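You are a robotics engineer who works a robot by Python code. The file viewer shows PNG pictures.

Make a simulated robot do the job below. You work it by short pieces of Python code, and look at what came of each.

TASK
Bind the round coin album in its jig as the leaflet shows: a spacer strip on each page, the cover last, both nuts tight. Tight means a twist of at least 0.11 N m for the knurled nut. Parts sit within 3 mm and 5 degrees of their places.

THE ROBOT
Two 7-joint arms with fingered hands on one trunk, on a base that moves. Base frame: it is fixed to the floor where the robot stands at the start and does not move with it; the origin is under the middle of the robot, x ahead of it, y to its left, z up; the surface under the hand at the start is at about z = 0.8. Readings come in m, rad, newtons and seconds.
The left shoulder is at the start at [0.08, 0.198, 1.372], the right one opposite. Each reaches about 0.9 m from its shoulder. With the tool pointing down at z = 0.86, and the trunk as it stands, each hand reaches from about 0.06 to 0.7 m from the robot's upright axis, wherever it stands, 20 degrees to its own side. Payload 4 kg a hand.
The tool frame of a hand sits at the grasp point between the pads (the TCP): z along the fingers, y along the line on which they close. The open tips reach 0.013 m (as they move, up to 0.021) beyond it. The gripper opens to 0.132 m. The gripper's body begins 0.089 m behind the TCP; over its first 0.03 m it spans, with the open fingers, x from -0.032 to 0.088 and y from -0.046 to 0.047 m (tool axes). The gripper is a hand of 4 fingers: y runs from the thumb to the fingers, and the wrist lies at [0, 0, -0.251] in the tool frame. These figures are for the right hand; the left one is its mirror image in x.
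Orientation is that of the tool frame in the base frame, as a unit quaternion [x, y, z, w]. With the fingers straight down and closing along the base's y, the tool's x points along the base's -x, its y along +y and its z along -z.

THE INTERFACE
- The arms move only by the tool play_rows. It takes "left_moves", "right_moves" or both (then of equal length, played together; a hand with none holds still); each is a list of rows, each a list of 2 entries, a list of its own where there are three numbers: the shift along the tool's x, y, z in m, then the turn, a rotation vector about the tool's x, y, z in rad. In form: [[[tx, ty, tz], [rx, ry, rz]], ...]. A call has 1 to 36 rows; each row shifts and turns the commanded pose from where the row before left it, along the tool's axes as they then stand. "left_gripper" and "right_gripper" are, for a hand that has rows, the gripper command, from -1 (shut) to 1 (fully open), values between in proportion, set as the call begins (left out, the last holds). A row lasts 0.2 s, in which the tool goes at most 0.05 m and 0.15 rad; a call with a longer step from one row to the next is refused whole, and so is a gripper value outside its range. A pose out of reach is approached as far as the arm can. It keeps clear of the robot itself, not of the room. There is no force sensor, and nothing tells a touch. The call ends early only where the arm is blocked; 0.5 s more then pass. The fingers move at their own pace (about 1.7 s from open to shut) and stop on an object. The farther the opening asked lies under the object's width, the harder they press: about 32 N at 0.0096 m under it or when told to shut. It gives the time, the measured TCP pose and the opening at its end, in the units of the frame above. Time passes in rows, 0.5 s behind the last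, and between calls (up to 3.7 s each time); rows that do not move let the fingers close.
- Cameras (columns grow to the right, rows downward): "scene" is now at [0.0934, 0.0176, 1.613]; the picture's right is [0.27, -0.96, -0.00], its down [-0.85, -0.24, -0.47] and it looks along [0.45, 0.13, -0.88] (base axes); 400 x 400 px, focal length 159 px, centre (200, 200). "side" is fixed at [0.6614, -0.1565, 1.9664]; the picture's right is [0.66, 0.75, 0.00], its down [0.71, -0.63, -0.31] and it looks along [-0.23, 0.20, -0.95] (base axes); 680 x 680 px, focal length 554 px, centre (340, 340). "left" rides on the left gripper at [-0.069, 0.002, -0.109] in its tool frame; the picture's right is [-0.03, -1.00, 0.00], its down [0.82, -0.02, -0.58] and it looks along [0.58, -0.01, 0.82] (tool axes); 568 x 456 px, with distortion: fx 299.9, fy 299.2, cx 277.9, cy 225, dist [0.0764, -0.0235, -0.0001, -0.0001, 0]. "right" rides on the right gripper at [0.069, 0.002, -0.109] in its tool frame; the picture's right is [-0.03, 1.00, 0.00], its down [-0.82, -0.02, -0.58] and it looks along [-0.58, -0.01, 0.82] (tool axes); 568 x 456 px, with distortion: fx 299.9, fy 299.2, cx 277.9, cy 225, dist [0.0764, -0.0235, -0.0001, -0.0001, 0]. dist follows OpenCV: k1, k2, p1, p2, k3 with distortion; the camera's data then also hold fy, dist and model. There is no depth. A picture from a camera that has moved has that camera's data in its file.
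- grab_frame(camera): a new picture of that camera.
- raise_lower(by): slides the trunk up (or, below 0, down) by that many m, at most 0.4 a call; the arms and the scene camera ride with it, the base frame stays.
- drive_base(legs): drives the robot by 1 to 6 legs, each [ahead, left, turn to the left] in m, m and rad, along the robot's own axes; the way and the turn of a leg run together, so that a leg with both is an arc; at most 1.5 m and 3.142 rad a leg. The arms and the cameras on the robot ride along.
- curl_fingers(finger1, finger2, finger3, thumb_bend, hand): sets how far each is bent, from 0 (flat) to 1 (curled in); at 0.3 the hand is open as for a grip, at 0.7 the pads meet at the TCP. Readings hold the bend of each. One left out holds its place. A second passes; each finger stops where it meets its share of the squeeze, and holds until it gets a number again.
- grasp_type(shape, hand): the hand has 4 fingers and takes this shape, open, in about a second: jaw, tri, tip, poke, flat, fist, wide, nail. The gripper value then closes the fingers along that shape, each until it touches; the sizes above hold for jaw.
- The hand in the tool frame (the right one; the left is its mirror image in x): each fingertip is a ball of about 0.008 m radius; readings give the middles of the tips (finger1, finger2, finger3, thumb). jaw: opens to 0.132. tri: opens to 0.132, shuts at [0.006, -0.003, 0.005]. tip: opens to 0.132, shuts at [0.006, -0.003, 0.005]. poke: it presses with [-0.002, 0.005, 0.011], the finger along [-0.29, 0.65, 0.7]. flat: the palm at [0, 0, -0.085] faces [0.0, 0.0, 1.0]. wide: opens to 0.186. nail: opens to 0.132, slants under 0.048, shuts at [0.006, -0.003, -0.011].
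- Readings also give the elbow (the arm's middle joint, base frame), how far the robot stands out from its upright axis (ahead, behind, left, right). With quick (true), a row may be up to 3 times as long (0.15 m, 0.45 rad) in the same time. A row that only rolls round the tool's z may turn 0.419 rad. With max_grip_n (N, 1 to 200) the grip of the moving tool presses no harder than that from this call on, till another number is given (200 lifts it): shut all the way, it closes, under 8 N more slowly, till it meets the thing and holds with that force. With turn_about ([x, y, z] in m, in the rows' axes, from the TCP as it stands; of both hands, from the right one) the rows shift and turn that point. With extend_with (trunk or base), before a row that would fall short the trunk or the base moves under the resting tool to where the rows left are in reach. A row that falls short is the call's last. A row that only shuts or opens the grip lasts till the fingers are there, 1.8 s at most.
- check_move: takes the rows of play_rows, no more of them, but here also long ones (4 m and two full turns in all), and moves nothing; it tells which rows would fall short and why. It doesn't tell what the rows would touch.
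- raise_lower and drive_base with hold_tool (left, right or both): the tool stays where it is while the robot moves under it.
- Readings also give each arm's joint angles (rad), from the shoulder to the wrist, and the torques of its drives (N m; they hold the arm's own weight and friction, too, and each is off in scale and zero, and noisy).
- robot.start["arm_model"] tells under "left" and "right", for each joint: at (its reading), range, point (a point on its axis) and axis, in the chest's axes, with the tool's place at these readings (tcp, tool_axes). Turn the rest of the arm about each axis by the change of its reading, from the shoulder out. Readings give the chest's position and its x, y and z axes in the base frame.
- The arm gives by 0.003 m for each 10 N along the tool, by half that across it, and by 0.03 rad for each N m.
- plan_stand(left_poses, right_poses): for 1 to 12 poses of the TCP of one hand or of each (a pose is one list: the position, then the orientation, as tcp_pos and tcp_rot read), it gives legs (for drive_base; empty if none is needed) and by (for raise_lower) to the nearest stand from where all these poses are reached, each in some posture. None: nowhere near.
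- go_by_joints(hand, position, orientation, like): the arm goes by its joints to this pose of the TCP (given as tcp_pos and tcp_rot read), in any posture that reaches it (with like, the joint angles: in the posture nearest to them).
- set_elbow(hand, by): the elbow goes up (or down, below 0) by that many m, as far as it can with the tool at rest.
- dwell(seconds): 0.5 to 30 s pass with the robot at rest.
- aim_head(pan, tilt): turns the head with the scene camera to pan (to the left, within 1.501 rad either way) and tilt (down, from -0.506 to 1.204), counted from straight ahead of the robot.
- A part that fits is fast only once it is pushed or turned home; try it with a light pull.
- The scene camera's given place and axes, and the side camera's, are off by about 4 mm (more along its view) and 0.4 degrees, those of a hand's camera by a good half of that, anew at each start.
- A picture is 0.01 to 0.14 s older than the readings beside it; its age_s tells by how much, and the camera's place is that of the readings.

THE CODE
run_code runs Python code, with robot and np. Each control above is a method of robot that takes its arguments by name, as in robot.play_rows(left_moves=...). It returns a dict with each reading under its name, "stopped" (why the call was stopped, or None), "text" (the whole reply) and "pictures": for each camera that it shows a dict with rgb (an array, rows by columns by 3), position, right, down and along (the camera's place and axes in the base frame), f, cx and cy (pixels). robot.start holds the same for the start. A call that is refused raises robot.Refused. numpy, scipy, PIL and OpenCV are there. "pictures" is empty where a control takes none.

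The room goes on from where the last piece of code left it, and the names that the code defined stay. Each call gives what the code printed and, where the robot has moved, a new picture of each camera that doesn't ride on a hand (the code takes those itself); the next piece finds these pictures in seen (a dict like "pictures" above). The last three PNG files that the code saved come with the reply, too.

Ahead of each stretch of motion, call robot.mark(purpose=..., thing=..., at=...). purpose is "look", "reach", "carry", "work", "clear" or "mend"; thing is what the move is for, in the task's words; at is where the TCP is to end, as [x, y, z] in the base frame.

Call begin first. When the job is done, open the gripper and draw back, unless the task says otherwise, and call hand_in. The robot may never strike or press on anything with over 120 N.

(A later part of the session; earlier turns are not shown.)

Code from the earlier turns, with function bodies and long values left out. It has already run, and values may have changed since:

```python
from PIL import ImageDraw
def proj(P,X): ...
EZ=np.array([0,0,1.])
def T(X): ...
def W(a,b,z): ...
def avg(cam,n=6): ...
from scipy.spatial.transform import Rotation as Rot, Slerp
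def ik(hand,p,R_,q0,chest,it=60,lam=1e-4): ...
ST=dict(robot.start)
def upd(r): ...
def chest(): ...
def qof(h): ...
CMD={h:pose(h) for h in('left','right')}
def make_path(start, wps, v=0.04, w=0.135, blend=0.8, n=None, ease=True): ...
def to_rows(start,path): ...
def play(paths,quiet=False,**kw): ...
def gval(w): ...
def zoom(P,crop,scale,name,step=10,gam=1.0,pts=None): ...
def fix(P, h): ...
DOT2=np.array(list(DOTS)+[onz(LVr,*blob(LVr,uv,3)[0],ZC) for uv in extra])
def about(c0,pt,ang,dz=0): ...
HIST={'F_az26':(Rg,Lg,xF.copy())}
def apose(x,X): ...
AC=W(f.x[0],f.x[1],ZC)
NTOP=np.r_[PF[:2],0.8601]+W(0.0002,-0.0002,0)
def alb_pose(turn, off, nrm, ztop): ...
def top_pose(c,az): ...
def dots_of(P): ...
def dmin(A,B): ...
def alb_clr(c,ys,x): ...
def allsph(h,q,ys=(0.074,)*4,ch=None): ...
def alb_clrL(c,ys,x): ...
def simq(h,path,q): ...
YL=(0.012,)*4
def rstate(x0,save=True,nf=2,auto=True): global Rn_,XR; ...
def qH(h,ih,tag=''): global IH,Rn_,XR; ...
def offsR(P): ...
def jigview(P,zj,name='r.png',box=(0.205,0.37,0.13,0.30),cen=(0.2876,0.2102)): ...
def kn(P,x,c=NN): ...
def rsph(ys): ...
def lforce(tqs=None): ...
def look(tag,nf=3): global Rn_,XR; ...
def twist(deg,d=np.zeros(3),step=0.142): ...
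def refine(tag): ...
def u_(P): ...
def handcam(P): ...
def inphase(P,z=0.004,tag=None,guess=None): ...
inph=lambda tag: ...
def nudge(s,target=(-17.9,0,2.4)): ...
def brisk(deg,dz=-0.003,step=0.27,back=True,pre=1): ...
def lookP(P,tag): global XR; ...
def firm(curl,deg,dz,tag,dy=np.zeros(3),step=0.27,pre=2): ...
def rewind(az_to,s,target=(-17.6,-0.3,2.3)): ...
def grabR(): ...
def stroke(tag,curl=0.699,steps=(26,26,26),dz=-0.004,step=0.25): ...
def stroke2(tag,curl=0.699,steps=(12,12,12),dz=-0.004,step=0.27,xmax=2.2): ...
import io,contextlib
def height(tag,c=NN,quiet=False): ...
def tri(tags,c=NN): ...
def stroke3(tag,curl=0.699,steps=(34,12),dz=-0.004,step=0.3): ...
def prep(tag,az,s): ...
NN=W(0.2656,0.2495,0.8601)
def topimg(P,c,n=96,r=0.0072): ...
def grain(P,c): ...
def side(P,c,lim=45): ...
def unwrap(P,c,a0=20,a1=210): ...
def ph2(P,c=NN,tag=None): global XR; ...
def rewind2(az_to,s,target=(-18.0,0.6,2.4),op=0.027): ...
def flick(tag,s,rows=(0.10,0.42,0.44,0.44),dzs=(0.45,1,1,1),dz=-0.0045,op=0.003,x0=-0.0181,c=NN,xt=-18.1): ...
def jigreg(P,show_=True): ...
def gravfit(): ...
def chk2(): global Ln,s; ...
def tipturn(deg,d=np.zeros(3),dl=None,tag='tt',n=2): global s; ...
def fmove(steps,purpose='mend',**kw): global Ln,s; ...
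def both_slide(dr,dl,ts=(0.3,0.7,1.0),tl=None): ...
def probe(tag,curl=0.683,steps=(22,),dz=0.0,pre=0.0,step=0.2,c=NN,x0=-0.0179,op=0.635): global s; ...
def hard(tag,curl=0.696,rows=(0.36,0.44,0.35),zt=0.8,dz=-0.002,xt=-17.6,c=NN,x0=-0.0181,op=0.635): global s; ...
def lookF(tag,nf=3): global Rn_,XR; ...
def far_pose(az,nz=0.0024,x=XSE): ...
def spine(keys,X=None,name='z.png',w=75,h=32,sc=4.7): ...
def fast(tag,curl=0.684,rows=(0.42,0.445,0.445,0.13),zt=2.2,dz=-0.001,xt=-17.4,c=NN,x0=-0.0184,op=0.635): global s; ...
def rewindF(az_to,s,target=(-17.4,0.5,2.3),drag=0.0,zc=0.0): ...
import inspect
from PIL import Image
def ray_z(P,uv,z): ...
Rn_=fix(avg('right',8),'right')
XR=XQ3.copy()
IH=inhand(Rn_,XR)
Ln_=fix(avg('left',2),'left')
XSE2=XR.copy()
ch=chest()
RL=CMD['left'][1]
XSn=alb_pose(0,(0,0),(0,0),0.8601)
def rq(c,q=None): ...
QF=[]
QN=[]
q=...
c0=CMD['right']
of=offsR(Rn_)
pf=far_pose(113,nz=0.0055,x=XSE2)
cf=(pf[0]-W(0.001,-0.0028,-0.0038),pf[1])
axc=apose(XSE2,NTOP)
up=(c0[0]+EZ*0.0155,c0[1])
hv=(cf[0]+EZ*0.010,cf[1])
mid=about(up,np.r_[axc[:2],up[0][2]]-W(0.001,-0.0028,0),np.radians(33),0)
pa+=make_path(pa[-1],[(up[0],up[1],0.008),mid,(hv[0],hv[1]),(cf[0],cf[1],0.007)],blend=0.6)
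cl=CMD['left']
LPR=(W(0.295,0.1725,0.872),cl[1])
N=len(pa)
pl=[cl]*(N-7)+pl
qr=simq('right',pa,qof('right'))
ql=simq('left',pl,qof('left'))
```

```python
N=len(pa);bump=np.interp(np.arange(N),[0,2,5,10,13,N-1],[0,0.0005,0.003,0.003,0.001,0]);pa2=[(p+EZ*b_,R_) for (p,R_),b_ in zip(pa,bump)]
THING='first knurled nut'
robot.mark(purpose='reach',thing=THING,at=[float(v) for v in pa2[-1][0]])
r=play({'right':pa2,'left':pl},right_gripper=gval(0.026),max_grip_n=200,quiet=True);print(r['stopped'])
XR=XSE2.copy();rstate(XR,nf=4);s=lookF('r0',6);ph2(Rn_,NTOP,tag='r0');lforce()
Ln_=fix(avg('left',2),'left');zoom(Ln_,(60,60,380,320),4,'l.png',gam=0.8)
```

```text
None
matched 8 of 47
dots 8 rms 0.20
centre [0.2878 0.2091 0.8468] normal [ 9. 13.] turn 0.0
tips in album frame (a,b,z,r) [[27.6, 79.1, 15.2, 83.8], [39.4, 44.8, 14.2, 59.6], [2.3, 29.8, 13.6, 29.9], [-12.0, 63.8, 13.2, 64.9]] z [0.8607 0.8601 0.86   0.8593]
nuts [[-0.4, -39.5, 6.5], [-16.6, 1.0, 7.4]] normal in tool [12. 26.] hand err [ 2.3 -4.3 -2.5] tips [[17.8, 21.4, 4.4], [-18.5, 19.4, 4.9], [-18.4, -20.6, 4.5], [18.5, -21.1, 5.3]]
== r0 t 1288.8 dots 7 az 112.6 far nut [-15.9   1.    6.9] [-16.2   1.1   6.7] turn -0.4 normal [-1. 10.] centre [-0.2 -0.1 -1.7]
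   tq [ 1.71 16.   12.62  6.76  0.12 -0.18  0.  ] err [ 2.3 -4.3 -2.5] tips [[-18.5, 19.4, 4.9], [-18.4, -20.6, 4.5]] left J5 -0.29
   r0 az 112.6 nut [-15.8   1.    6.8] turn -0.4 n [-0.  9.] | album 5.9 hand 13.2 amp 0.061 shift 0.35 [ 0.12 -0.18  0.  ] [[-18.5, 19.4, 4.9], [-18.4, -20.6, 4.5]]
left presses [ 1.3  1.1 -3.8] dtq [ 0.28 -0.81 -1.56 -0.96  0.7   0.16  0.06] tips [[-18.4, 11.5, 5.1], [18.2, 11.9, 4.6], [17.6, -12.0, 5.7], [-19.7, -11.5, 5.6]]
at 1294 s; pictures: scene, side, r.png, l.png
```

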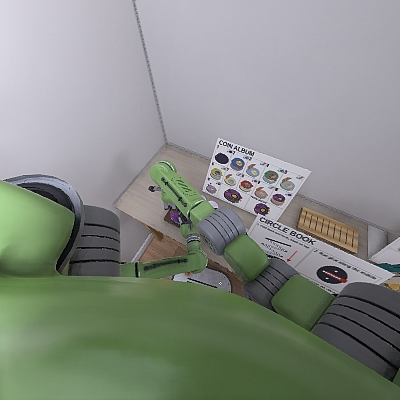

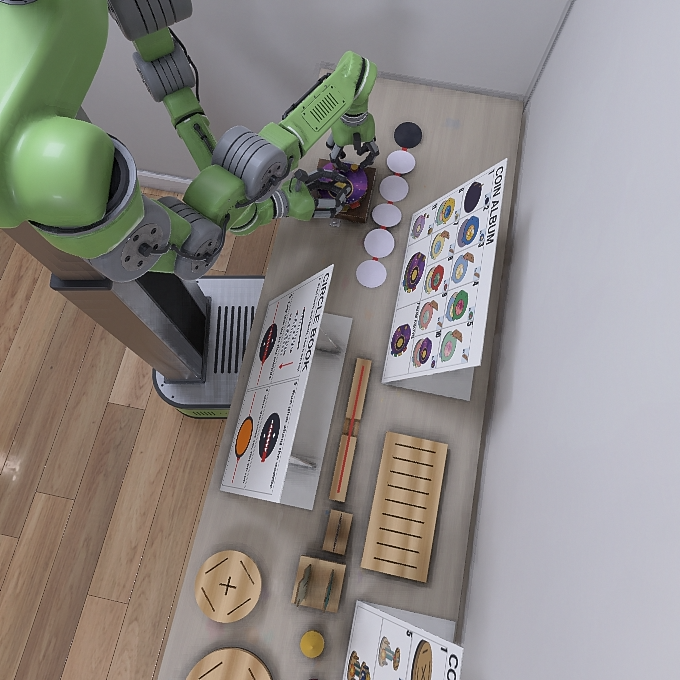

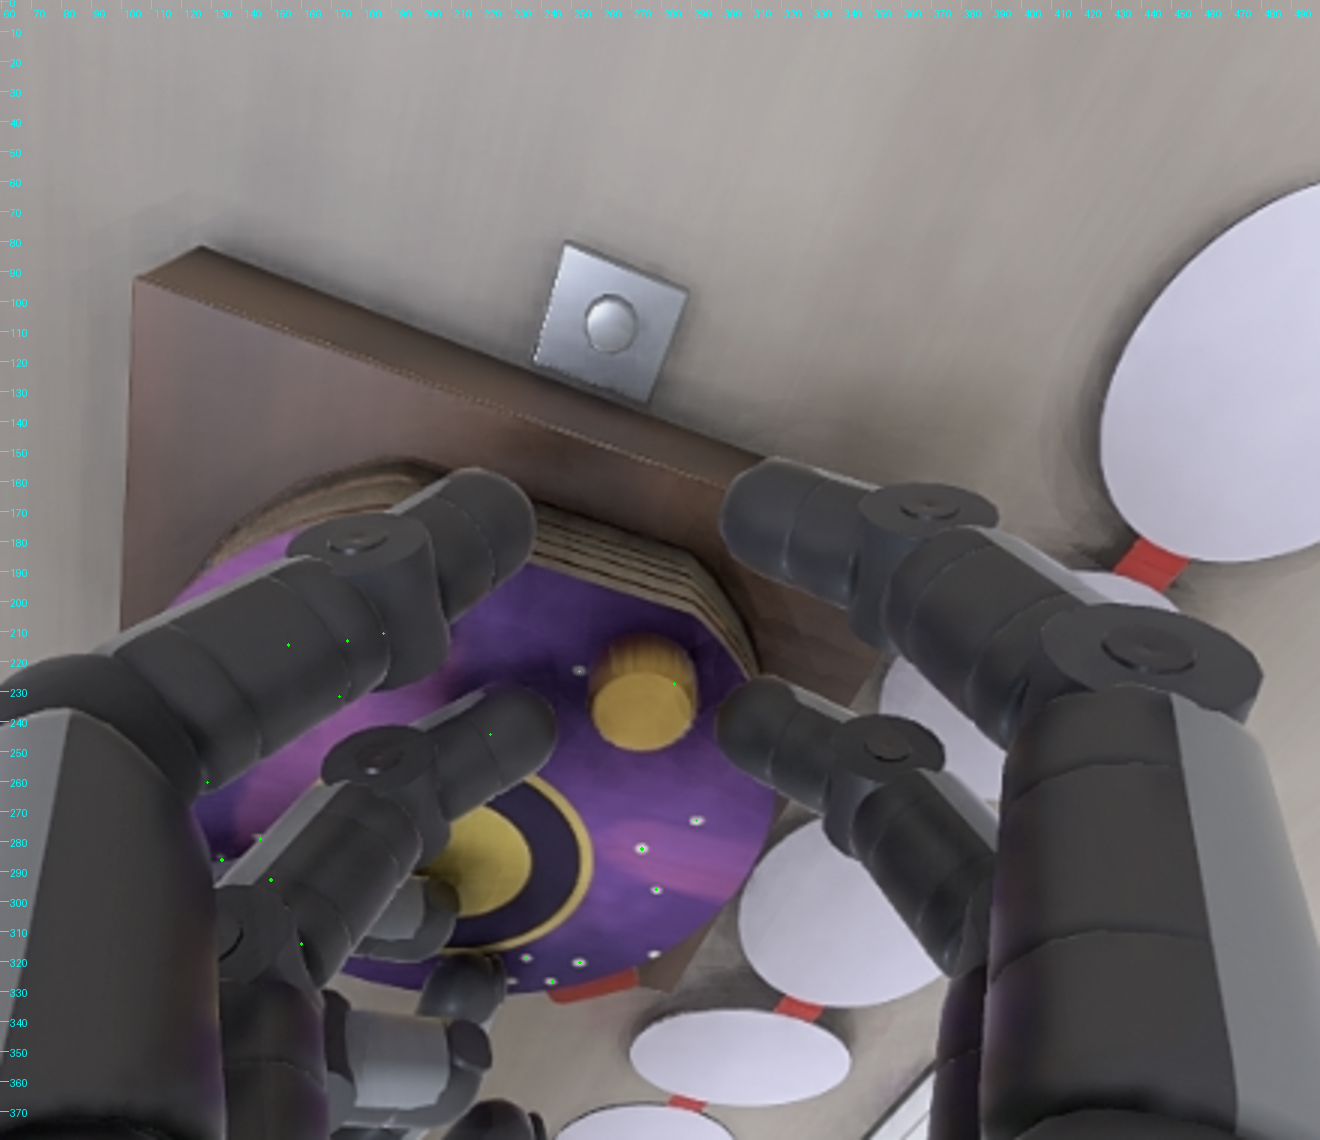

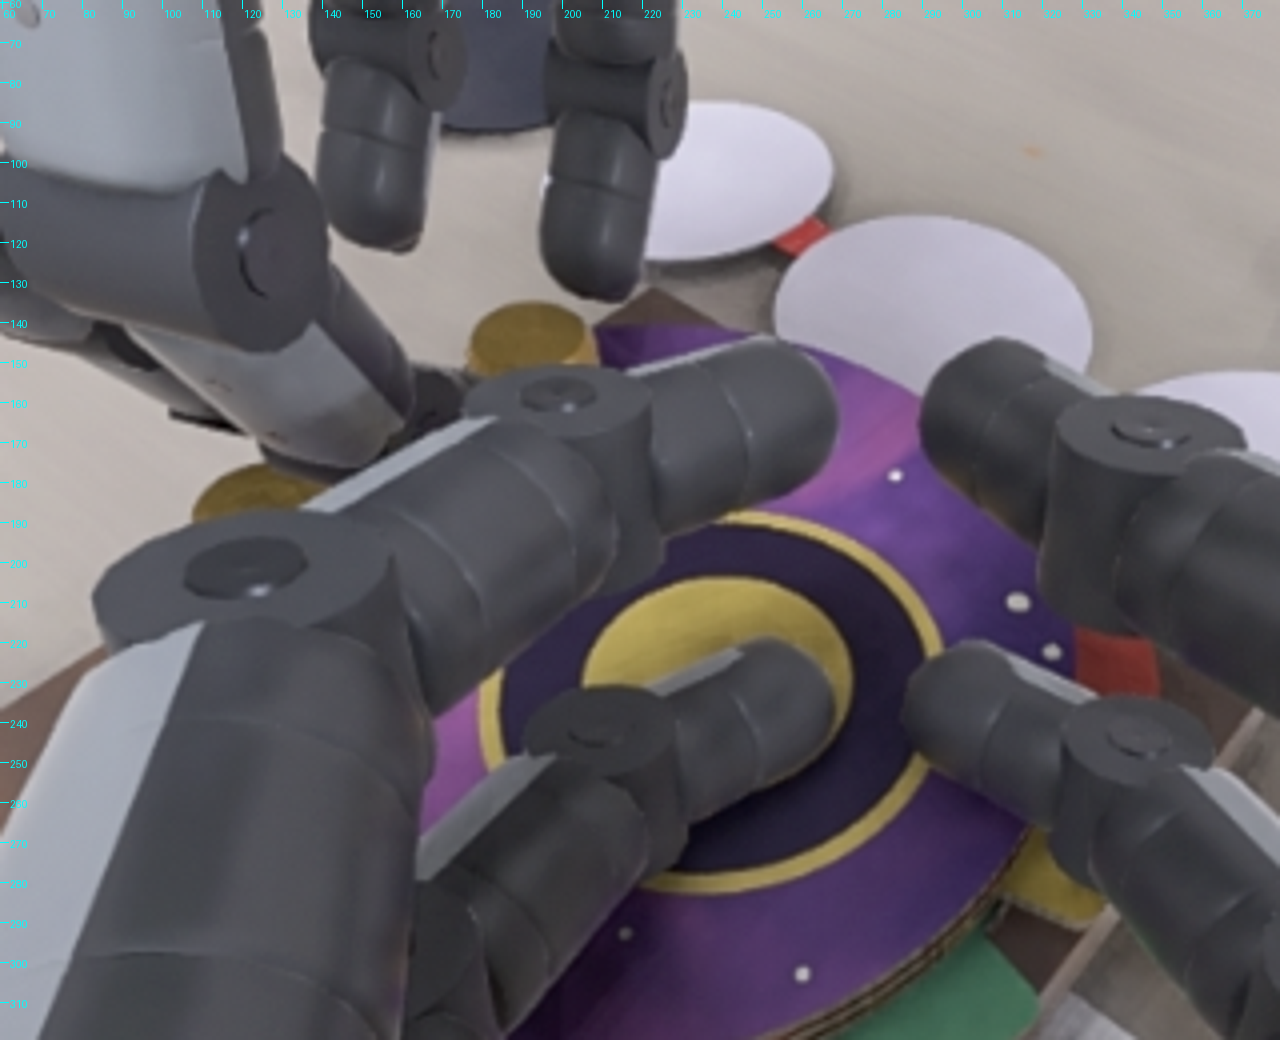

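```python
def nutF(tag,nf=6):
    global s
    s=lookF(tag,nf);ph=ph2(Rn_,NTOP,tag=tag);s['nut']=(s['nut']+s['nut2'])/2;s['ph']=ph;return s
s['nut']=np.array([-16.2,1.05,6.9])
nudge(s,target=(-17.8,0,2.9));s=nutF('r1')
zoom(Rn_,(200,180,340,300),8,'r.png',pts=proj(Rn_,apose(XR,DOT2)),gam=0.8)
```

```text
== r1 t 1298.7 dots 9 az 113.0 far nut [-19.2   0.7   2.1] [-19.4   0.8   1.9] turn -0.7 normal [ 3. 10.] centre [ 0.2 -0.4 -1.5]
   tq [ 1.35 14.88 11.76  5.91 -0.02 -0.07 -0.03] err [ 0.7 -2.7 -2.4] tips [[-18.5, 19.4, 4.9], [-18.4, -20.6, 4.5]] left J5 0.33
   r1 az 113.0 nut [-19.2   0.7   2.1] turn -0.7 n [ 3. 10.] | album 6.4 hand 13.5 amp 0.045 shift 0.36 [-0.02 -0.07 -0.03] [[-18.5, 19.4, 4.9], [-18.4, -20.6, 4.5]]
at 1300 s; pictures: scene, side, r.png
```

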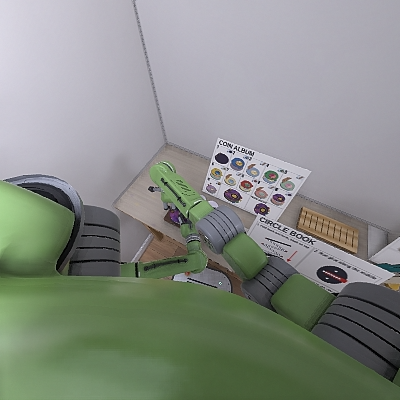

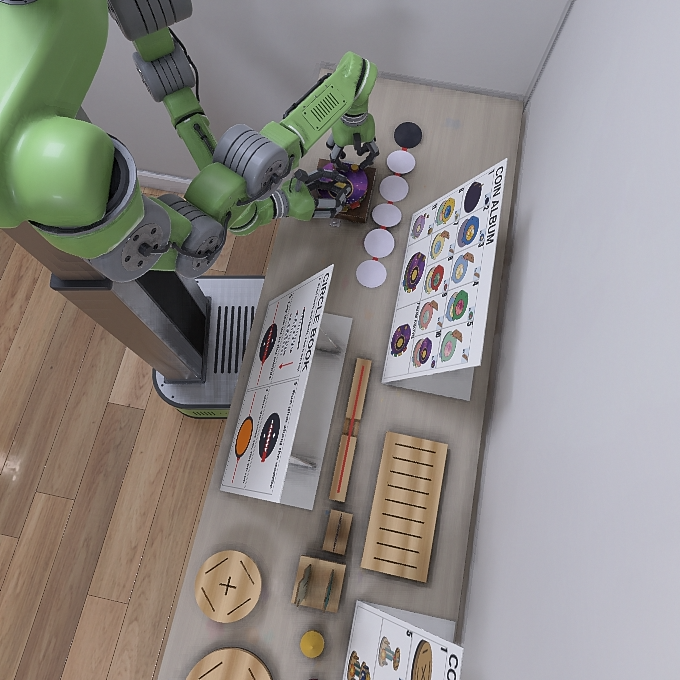

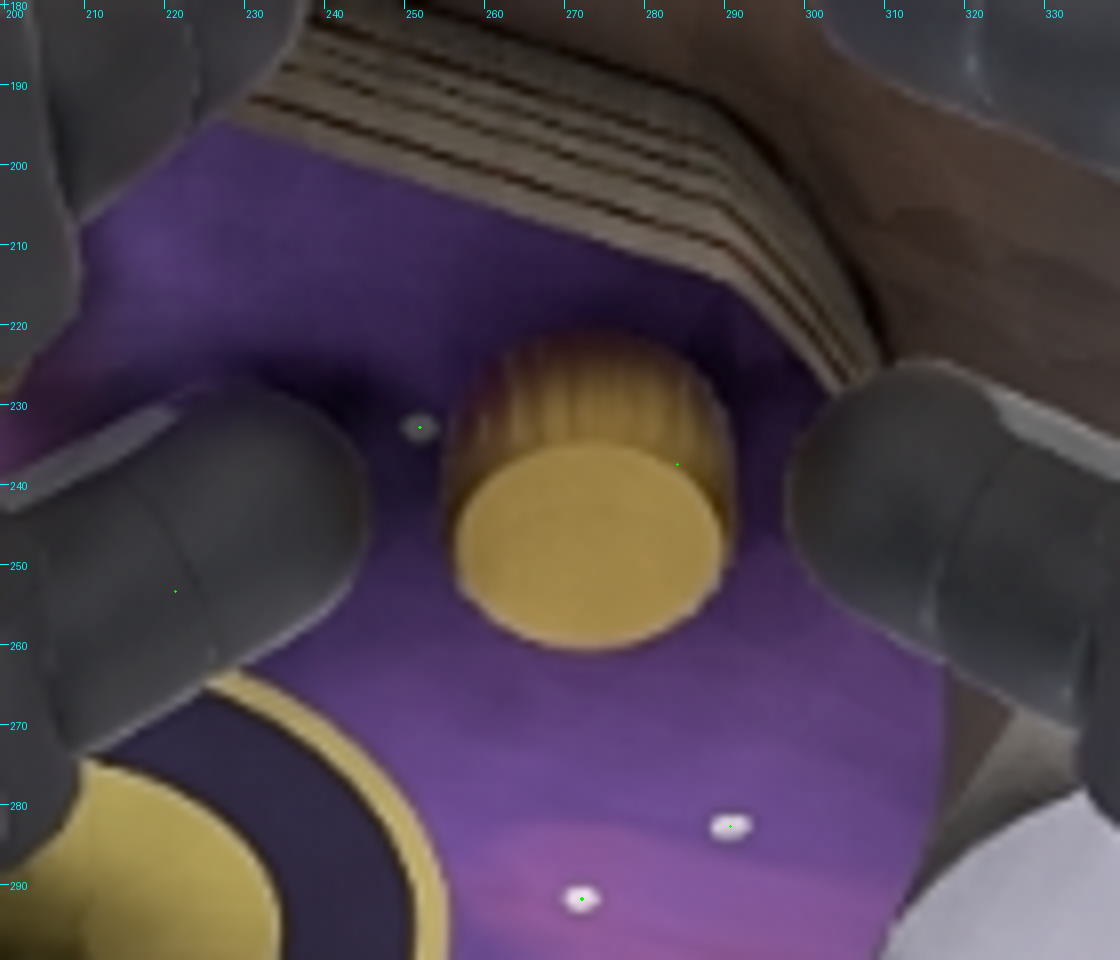

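```python
def shiftR(d):
    c0=CMD['right'];r=play({'right':[(c0[0]+c0[1]@(np.array(d)*1e-3),c0[1])]},quiet=True);assert not r['stopped']
shiftR((-1.2,0.5,-0.6));s=nutF('r2')
```

```text
== r2 t 1304.2 dots 8 az 115.6 far nut [-21.1   1.2   4.9] [-21.2   1.    4.8] turn -3.4 normal [13. 19.] centre [ 0.2 -1.8 -3.6]
   tq [ 1.64 15.55 12.11  6.9   0.   -0.05 -0.06] err [ 2.2 -5.1 -3.1] tips [[-18.5, 19.4, 4.9], [-18.4, -20.6, 4.5]] left J5 0.31
   r2 az 115.6 nut [-21.1   1.2   5. ] turn -3.3 n [12. 20.] | album 5.7 hand 10.1 amp 0.075 shift 0.24 [ 0.   -0.05 -0.06] [[-18.5, 19.4, 4.9], [-18.4, -20.6, 4.5]]
at 1305 s; pictures: scene, side
```

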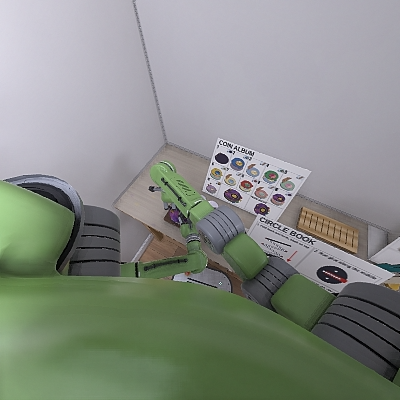

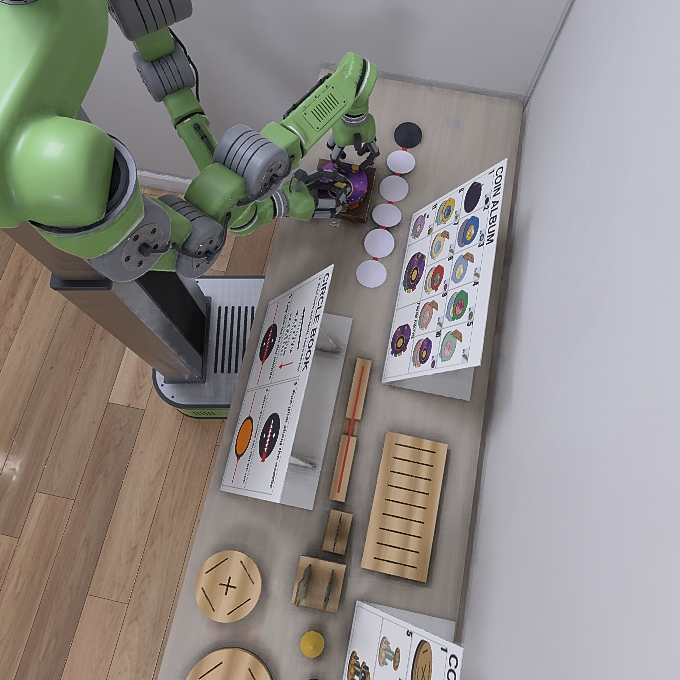

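```python
Pa=HIST['r1'][0];Pb=fix(avg('right',6),'right');Rn_=Pb
D1=dots_of(Pa);D2=dots_of(Pb)
for d in D1:
    j=np.linalg.norm(D2-d,axis=1).argmin()
    if np.linalg.norm(D2[j]-d)<6 and 130<d[0]<320 and 215<d[1]<345: print(np.round(d,1),np.round(D2[j]-d,2))
zoom(Pb,(60,0,500,380),3,'r.png',pts=proj(Pb,apose(XR,DOT2)),gam=0.8)
```

```text
[207.5 217.6] [ 0.84 -4.62]
[200.1 227.2] [-0.05 -1.23]
[218.5 232.2] [-0.77 -0.  ]
[251.9 232.9] [ 0.05 -2.02]
[214.  234.9] [ 3.73 -2.7 ]
[170.4 240.2] [ 1.5  -2.29]
[179. 242.] [ 1.97 -1.01]
[201.  241.2] [-0.78 -0.11]
[157.9 246.8] [-1.88  1.06]
[168.1 249.1] [-0.08 -0.18]
[146.9 254. ] [ 1.  -0.1]
[165.2 254.8] [-0.22  0.18]
[315.  257.3] [0.03 0.06]
[235.2 258.5] [ 3.51 -2.68]
[312.4 259. ] [ 2.62 -1.63]
[136.  259.9] [ 0.02 -0.01]
[315.8 260.7] [0.15 0.07]
[170.9 262.3] [-0.02 -0.05]
[221.8 266.6] [ 0.81 -0.88]
[290.8 282.8] [-1.92 -0.94]
[317.4 291.2] [-3.35  0.88]
[272.2 291.8] [-2.24 -1.37]
[133.5 293.6] [-0.1   0.01]
[314.1 295.1] [-0.08 -3.04]
[276.9 305.6] [-2.72 -1.2 ]
[308.2 307.1] [-1.81 -0.12]
[170.  325.8] [ 1.01 -1.81]
[175.8 326.9] [ 4.23 -1.46]
[181.4 327.3] [-1.39 -1.81]
[275.8 326.6] [-3.57 -1.19]
[196.8 327.9] [-1.69 -2.31]
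[232.9 327.6] [-3.66 -1.98]
[189.8 328.5] [-4.66 -2.34]
[250.4 329.2] [-3.62 -1.68]
[227.5 334.9] [-3.07 -1.93]
[240.8 335.2] [-3.93 -1.84]
at 1310 s; pictures: r.png
```

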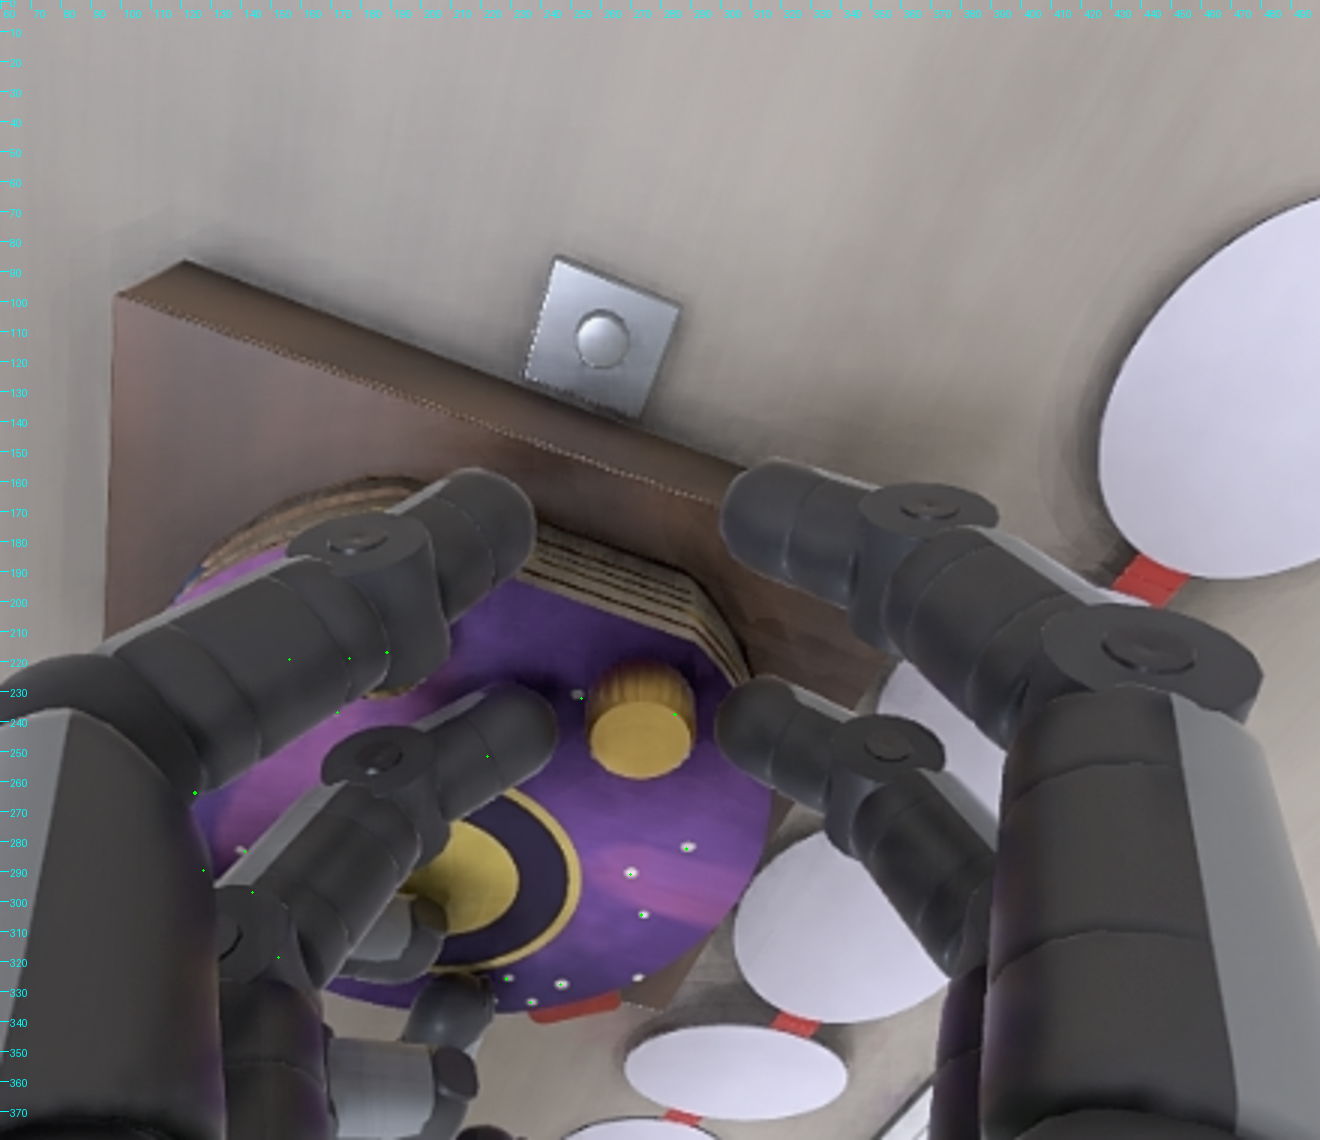

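```python
def nutZ(tag,z0=2.4,nf=4):
    s=nutF(tag,nf);cam=1000*(Rn_['position']-Rn_['toolp'])@Rn_['toolR'];v=s['nut2']-cam;p=cam+v*(z0-cam[2])/v[2]
    uv=proj(Rn_,Rn_['toolp']+Rn_['toolR']@(p*1e-3));print('   nut at z0',np.round(p,2),'px',np.round(uv,1),'tool z %.4f'%Rn_['toolp'][2],'cam',np.round(cam,1));s['p']=p;return s
XR=np.r_[alb_pose(-3.5,(0,0),(3,10),0.8588)[:6],np.zeros(6)]
s=nutZ('r3');zoom(Rn_,(200,180,340,300),8,'r.png',pts=np.vstack([proj(Rn_,apose(XR,DOT2)),proj(Rn_,Rn_['toolp']+np.array([s['p']*1e-3,[-0.018,0.0198,0.005],[-0.018,-0.0203,0.005]])@Rn_['toolR'].T)]),gam=0.8)
for t in('r0','r1','r2'): print(t,HIST[t][0]['toolp'])
```

```text
== r3 t 1304.2 dots 9 az 114.1 far nut [-19.3   0.4   3.8] [-19.4   0.3   3.7] turn -1.9 normal [12. 15.] centre [-0.2 -1.  -2.7]
   tq [ 1.64 15.55 12.11  6.9   0.   -0.05 -0.06] err [ 2.2 -5.1 -3.1] tips [[-18.5, 19.4, 4.9], [-18.4, -20.6, 4.5]] left J5 0.31
   r3 az 114.1 nut [-19.3   0.4   3.9] turn -1.9 n [12. 15.] | album 6.1 hand 12.0 amp 0.049 shift 0.24 [ 0.   -0.05 -0.06] [[-18.5, 19.4, 4.9], [-18.4, -20.6, 4.5]]
   nut at z0 [-18.35   0.31   2.4 ] px [272.2 245.9] tool z 0.8604 cam [  73.4    5.1 -109.6]
r0 [0.0833 0.3924 0.8671]
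r1 [0.0806 0.3944 0.8624]
r2 [0.0782 0.394  0.8654]
at 1315 s; pictures: r.png
```

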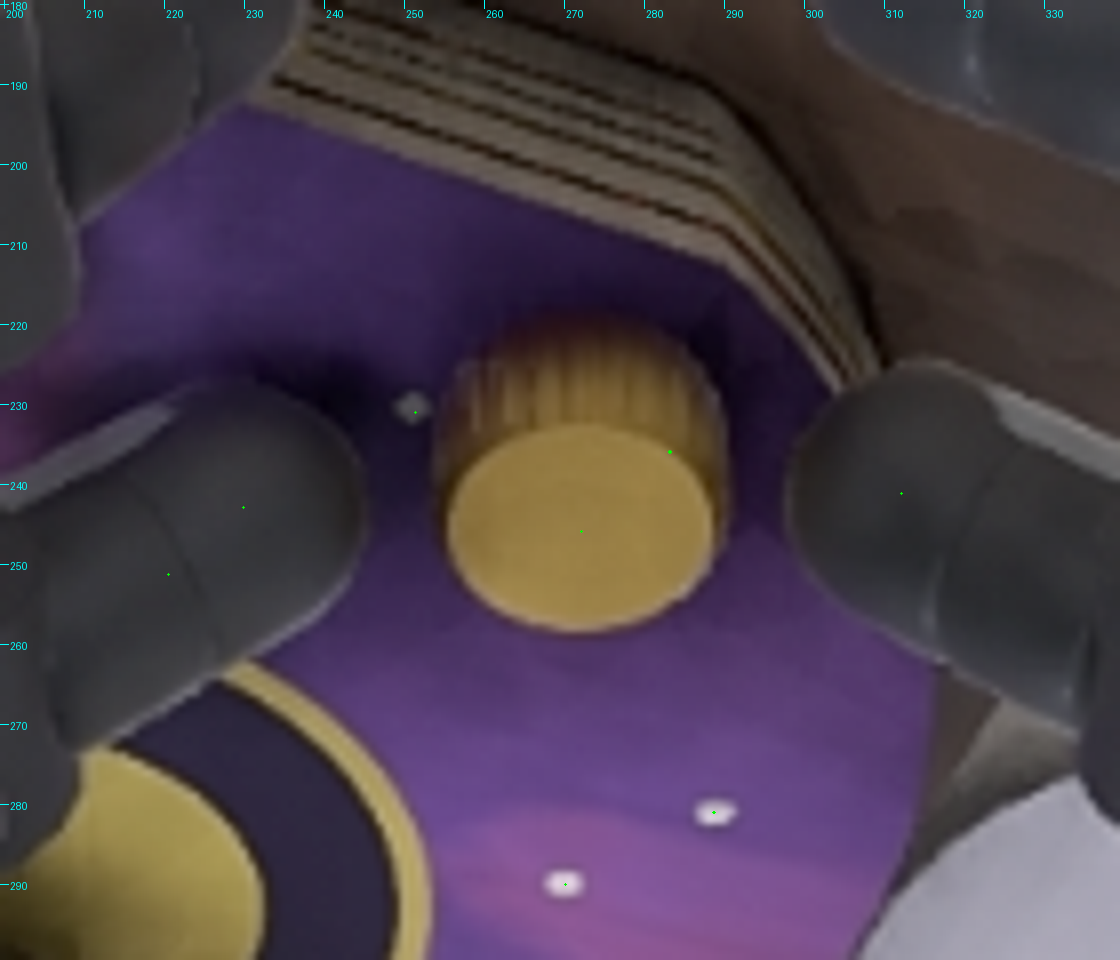

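```python
def stroke(tag,d=None,curl=0.678,rows=(0.42,0.445,0.445,0.13),dz=-0.0003,c=NTOP,x0=-0.0186,op=0.635,lim=0.75):
    global s
    c0=CMD['right'];c1=c0 if d is None else (c0[0]+c0[1]@(np.array(d)*1e-3),c0[1]);axc=c1[0]+c1[1]@np.array([x0,0,0.005])
    pa=[about(c1,axc,a,dz*min(1,(i+1)/1.5)) for i,a in enumerate(np.cumsum(rows))]
    assert robot.check_move(right_moves=to_rows(c0,[c1]+pa))['text'].startswith('every')
    robot.mark(purpose='work',thing=THING,at=[float(v) for v in pa[-1][0]])
    if d is not None: r=play({'right':[c1]},quiet=True)
    st=lambda:(ST['time'],list(ST['right_joint torques'])[4:],np.round(1000*np.array(ST['right_fingertips'])[1:3],1).tolist(),ST['left_joint torques'][4])
    side_=lambda A:np.hypot(A[1][0]-0.05,A[1][1]+0.1)
    r=upd(robot.curl_fingers(finger2=curl,finger3=curl,hand='right'));A0=st();P0=grabR();done=side_(A0)<lim
    if done: r=play({'right':pa},quiet=True,quick=True)
    else: print('side load at the pinch; no twist')
    A=st();P=grabR()
    r=upd(robot.curl_fingers(finger2=op,finger3=op,hand='right'));ft=np.array(ST['right_fingertips']);A2=st()
    if min(abs(ft[1,1]),abs(ft[2,1]))<0.017: print('a finger did not open',ft)
    if side_(A2)>0.7:
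        cl=CMD['left'];r=play({'left':[(cl[0]+EZ*0.009,cl[1])]},quiet=True);print('load after opening: left hand lifted',A2)
    for t,Q,B in(('p',P0,A0),('e',P,A)):
        buf=io.StringIO()
        with contextlib.redirect_stdout(buf): ph2(Q,c,tag=tag+t)
        print(buf.getvalue().split(' shift')[0],B)
    if c is NN: s=look(tag+'o',5);ph2(Rn_,c,tag=tag+'o')
    else: s=nutZ(tag+'o',nf=5)
    return done
stroke('r',d=(-0.5,0.3,0))
zoom(Rn_,(60,0,500,380),3,'r.png',pts=proj(Rn_,apose(XR,DOT2)),gam=0.8)
```

```text
rp az 112.8 nut [-15.   -0.5   3.2] turn -0.5 n [-4. 13.] | album 3.5 hand 10.7 amp 0.061 (1320.4, [0.42, 0.53, 0.02], [[-18.2, 14.6, 6.3], [-17.9, -15.3, 5.5]], 0.27)
   re az 32.1 nut [-15.6   0.4   2.2] turn -2.4 n [ 1. -0.] | album 3.0 hand 0.9 amp 0.038 (1322.0, [-0.24, 0.2, -0.08], [[-18.2, 14.6, 6.3], [-18.5, -14.7, 6.0]], 0.31)
== ro t 1323.3 dots 8 az 32.6 far nut [-16.3   0.8   1.7] [-16.4   1.1   1.7] turn -2.7 normal [-1.  2.] centre [ 3.2  0.9 -0.6]
   tq [ 0.74 16.36 12.49  6.56  0.03 -0.09 -0.03] err [ 1.7 -1.7 -3.5] tips [[-18.0, 19.8, 5.1], [-18.1, -19.3, 4.6]] left J5 0.41
   ro az 32.6 nut [-16.3   0.8   1.8] turn -2.7 n [-1.  2.] | album 2.5 hand 14.9 amp 0.028 shift 0.32 [ 0.03 -0.09 -0.03] [[-18.0, 19.8, 5.1], [-18.1, -19.3, 4.6]]
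   nut at z0 [-16.97   1.12   2.4 ] px [273.7 243.7] tool z 0.8613 cam [  73.4    5.1 -109.6]
at 1325 s; pictures: scene, side, r.png
```

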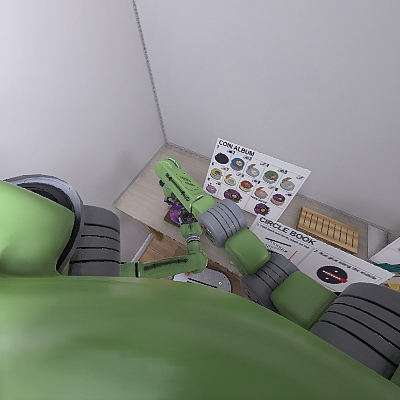

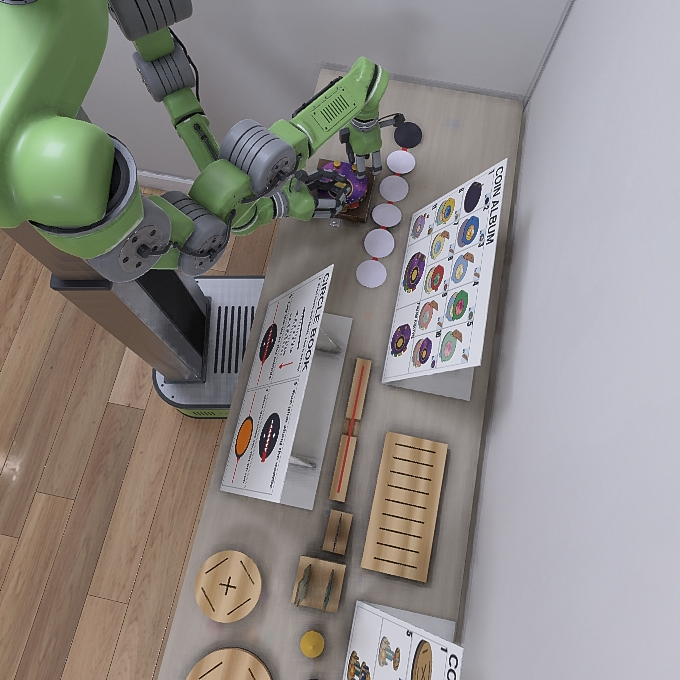

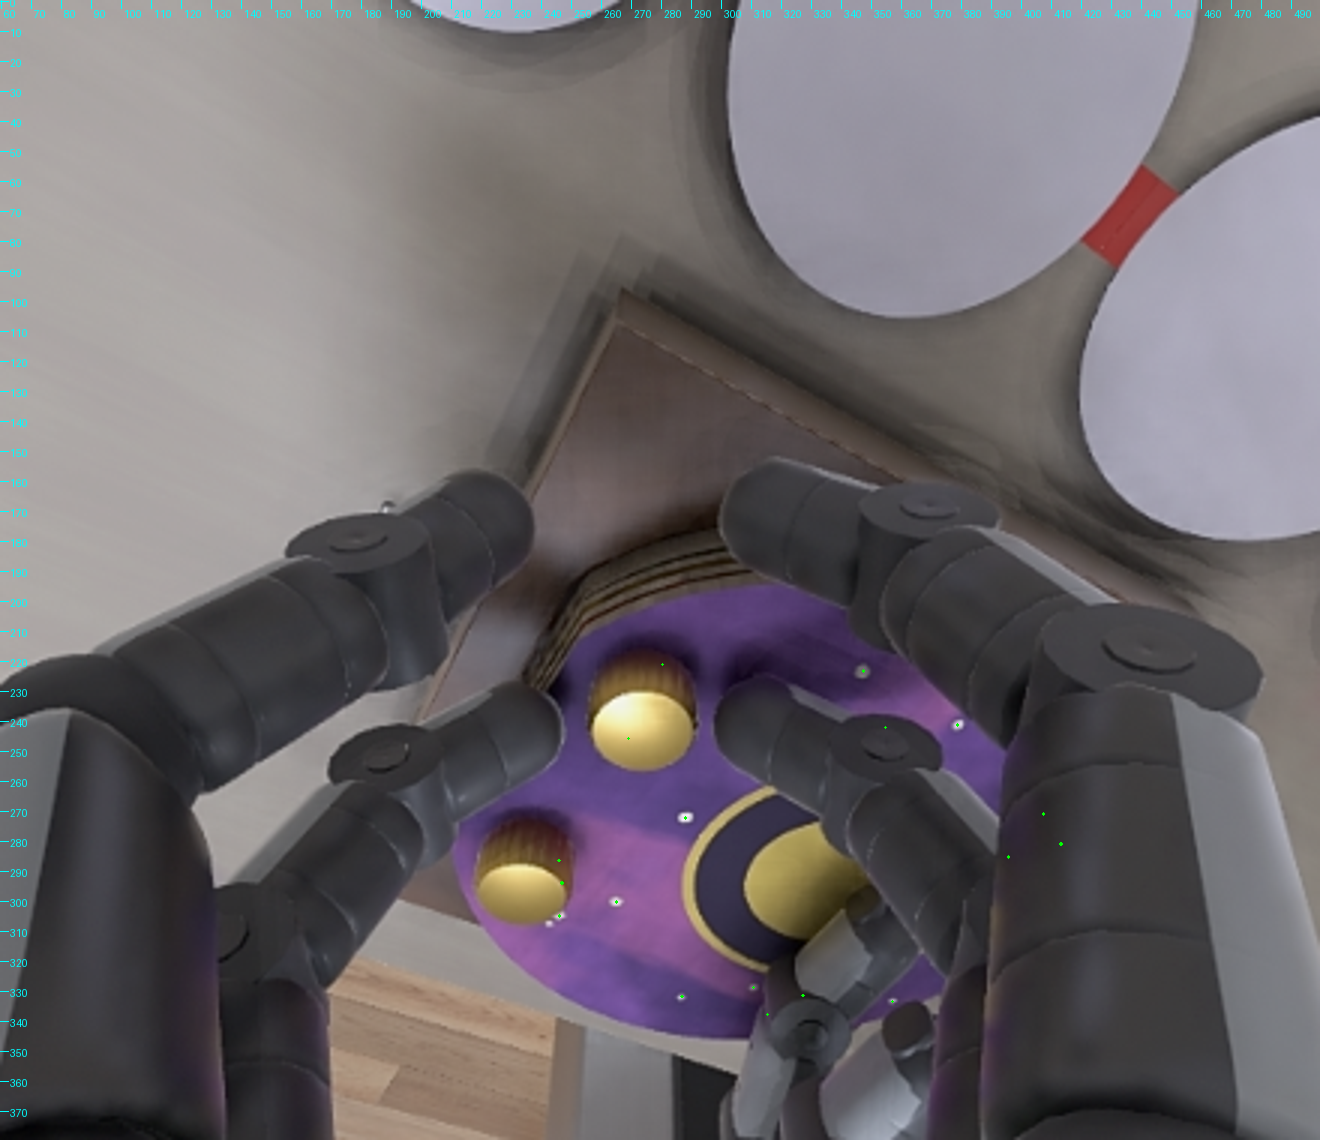

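```python
s['nut']=np.array([-16.6,1.0,1.9]);rewindF(113,s,target=(-18.0,0.5,2.5));s=nutZ('s0',nf=6)
zoom(Rn_,(200,180,340,300),8,'r.png',pts=proj(Rn_,apose(XR,DOT2)),gam=0.8)
```

```text
== s0 t 1327.7 dots 8 az 113.1 far nut [-16.5  -0.9   2.6] [-16.7  -0.9   2.4] turn -3.0 normal [3. 5.] centre [-0.9 -0.6 -1.8]
   tq [ 1.26 15.41 12.61  6.41  0.09 -0.19 -0.05] err [ 1.9 -3.  -3.2] tips [[-18.0, 19.8, 5.1], [-18.1, -19.3, 4.6]] left J5 0.35
   s0 az 113.1 nut [-16.5  -0.9   2.6] turn -3.0 n [3. 5.] | album 14.9 hand 6.8 amp 0.056 shift 0.33 [ 0.09 -0.19 -0.05] [[-18.0, 19.8, 5.1], [-18.1, -19.3, 4.6]]
   nut at z0 [-16.72  -0.9    2.4 ] px [269.5 243.4] tool z 0.8606 cam [  73.4    5.1 -109.6]
at 1329 s; pictures: scene, side, r.png
```

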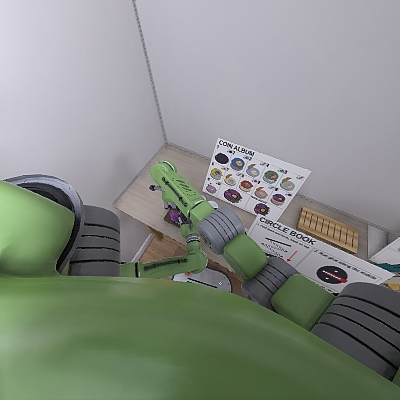

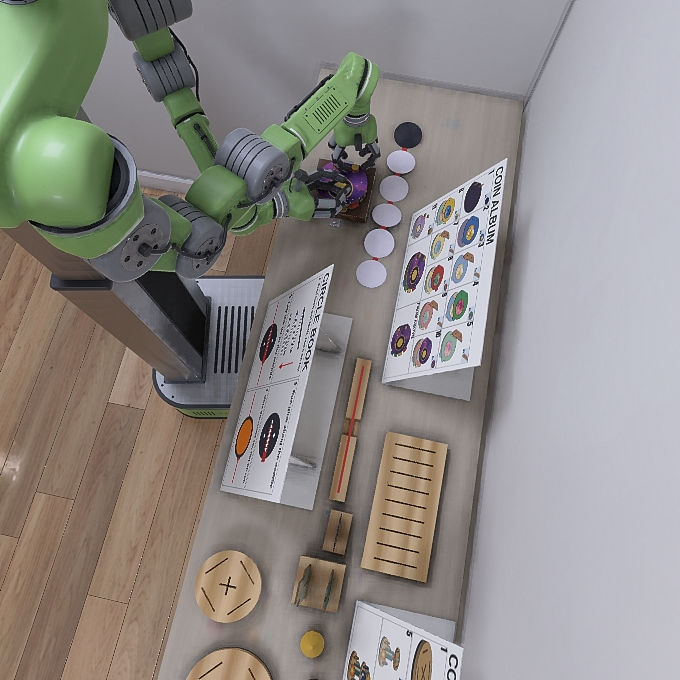

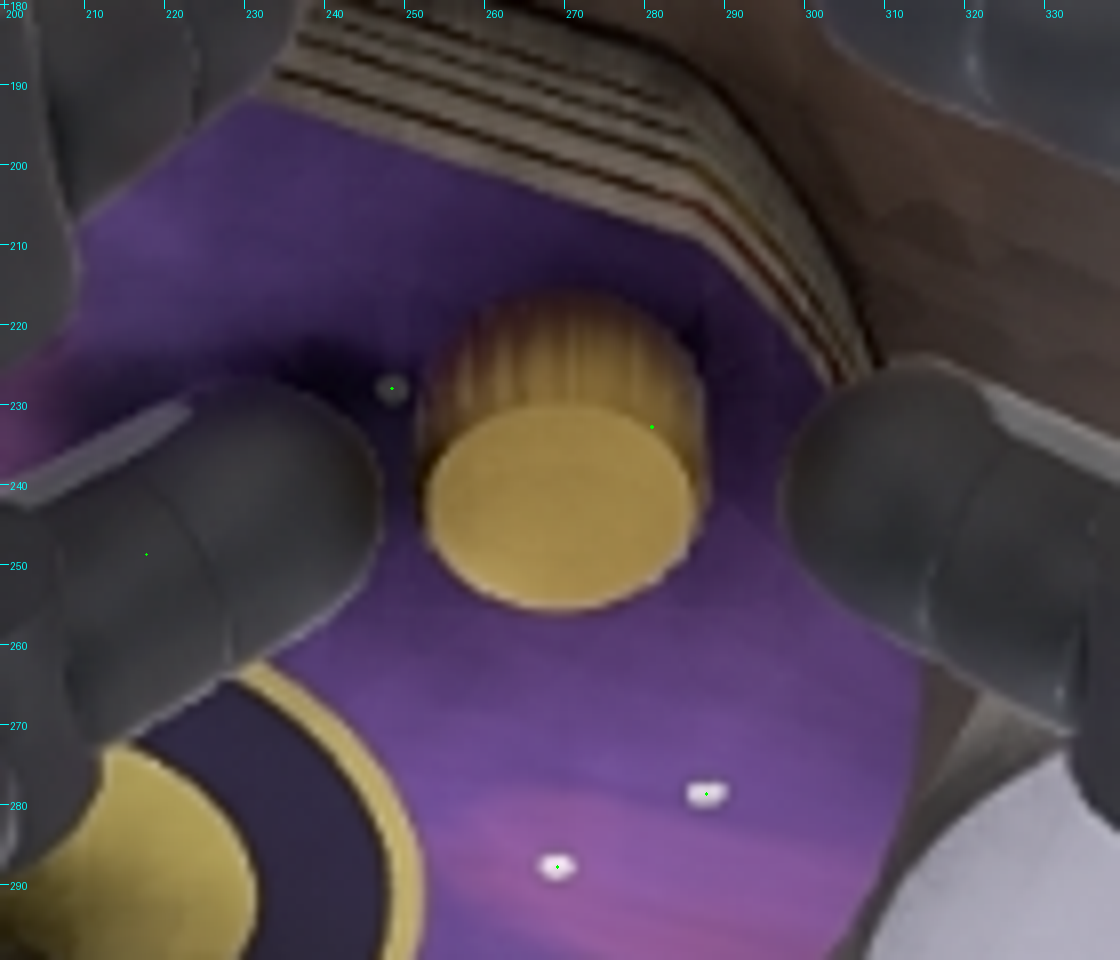

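```python
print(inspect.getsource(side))
import matplotlib;matplotlib.use('Agg');import matplotlib.pyplot as plt
fig,ax=plt.subplots(6,1,figsize=(12,10),sharex=True)
for a,t in zip(ax,('q_','r0','r1','r3','s0','ro')):
    Pg,_,c=HIST[t];a_,v,w=side(Pg,c[:3],70);a.plot(a_,v);a.set_ylabel(t);a.grid()
plt.savefig('z.png')
```

```text
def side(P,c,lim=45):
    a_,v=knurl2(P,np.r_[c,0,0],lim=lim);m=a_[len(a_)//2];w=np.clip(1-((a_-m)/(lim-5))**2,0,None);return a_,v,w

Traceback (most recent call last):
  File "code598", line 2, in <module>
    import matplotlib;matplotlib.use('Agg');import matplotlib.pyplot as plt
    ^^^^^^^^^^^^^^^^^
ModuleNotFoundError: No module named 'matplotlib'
at 1329 s; pictures: none, as the robot has not moved
```

```python
def strips(tags,name='z.png',lim=70):
    rows=[];prof={}
    for t in tags:
        Pg,_,c=HIST[t];a_,v,w=side(Pg,c[:3],lim);g=np.arange(-60,240,0.25);y=np.interp(g,np.unwrap(a_,period=360),v,left=0,right=0);prof[t]=(g,y)
        im=np.tile(np.clip(128+y*900,0,255)[None],(60,1));im=Image.fromarray(im.astype(np.uint8)).convert('RGB');d=ImageDraw.Draw(im);d.text((2,2),t,fill='yellow')
        for k in range(-60,240,15): d.line([((k+60)*4,55),((k+60)*4,60)],fill='red')
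        rows.append(np.array(im))
    Image.fromarray(np.vstack(rows)).save(name);return prof
print([t for t in HIST][-40:])
pr=strips(['q_','r0','r1','r3','rp','s0','re','ro'])
```

```text
['jo', 'k_h', 'k_hN', 'k_', 'kp', 'k0', 'k1', 'ko', 'l_', 'le', 'lo', 'm_', 'me', 'mo', 'moN', 'n_', 'n_2', 'np', 'ne', 'no', 'o_', 'op', 'oe', 'oo', 'p_', 'q_', 'qp', 'qe', 'qo', 'q2', 'q3', 'q3n', 'r0', 'r1', 'r2', 'r3', 'rp', 're', 'ro', 's0']
at 1329 s; pictures: z.png
```

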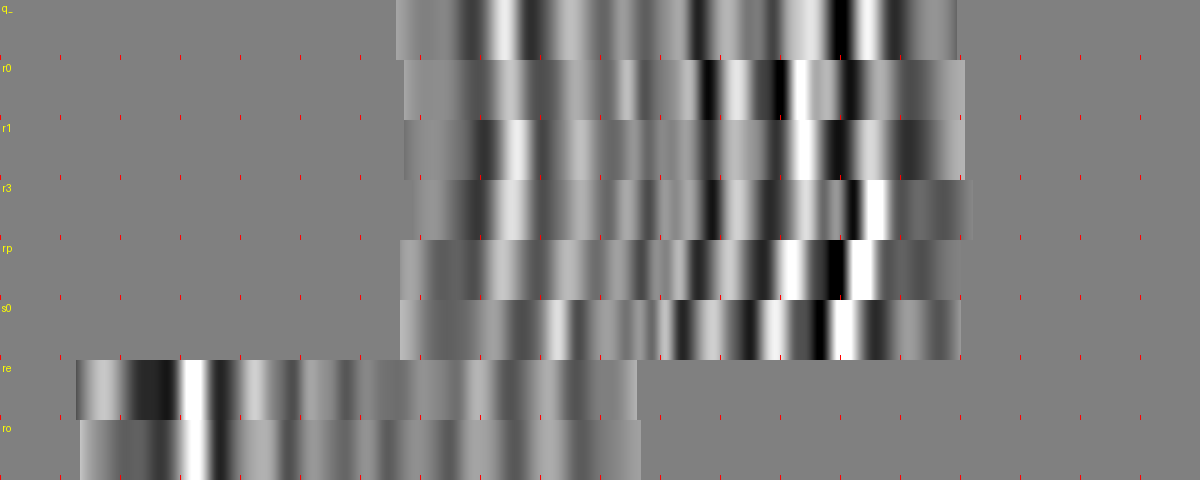

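```python
shiftR((1.0,-0.8,0));s=nutZ('s1',nf=4);x_=(s['p'][0]+s['nut'][0])/2
if -19.0<x_<-17.9 and abs(s['p'][1])<1.2: stroke('s',curl=0.679)
else: print('off',x_)
```

```text
== s1 t 1333.5 dots 9 az 113.3 far nut [-19.6   0.1   4.7] [-19.8  -0.1   4.5] turn -3.3 normal [14. 14.] centre [ 0.1 -2.3 -1.7]
   tq [ 0.85 16.47 12.37  6.64 -0.02  0.   -0.05] err [ 1.  -3.1 -2.6] tips [[-18.0, 19.8, 5.1], [-18.1, -19.3, 4.6]] left J5 0.33
   s1 az 113.3 nut [-19.6   0.1   4.7] turn -3.3 n [14. 15.] | album 0.2 hand 6.8 amp 0.052 shift 0.28 [-0.02  0.   -0.05] [[-18.0, 19.8, 5.1], [-18.1, -19.3, 4.6]]
   nut at z0 [-18.03   0.04   2.4 ] px [271.6 245.4] tool z 0.8622 cam [  73.4    5.1 -109.6]
   sp az 113.4 nut [-20.4   0.2   6.4] turn -3.4 n [ 4. 20.] | album 3.0 hand 9.6 amp 0.078 (1336.1, [0.0, -0.06, -0.04], [[-17.7, 15.5, 6.8], [-18.2, -15.6, 5.4]], 0.3)
   se az 29.4 nut [-20.4  -0.1   2. ] turn -1.9 n [-2.  2.] | album 2.3 hand 2.9 amp 0.037 (1337.5, [0.42, -0.34, -0.02], [[-17.7, 15.5, 6.8], [-18.2, -15.6, 5.4]], 0.2)
== so t 1338.8 dots 8 az 28.3 far nut [-19.3  -1.4   1.4] [-19.4  -1.    1.4] turn -0.5 normal [-1.  1.] centre [ 1.8  1.2 -1.8]
   tq [ 1.23 16.21 11.93  6.53 -0.03 -0.13 -0.05] err [ 0.9 -4.  -3.2] tips [[-19.1, 18.4, 4.7], [-17.8, -19.6, 4.6]] left J5 0.34
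   so az 28.3 nut [-19.3  -1.4   1.4] turn -0.5 n [-0.  1.] | album 3.1 hand 4.8 amp 0.028 shift 0.35 [-0.03 -0.13 -0.05] [[-19.1, 18.4, 4.7], [-17.8, -19.6, 4.6]]
   nut at z0 [-20.23  -1.07   2.4 ] px [269.5 249. ] tool z 0.8599 cam [  73.4    5.1 -109.6]
at 1340 s; pictures: scene, side
```

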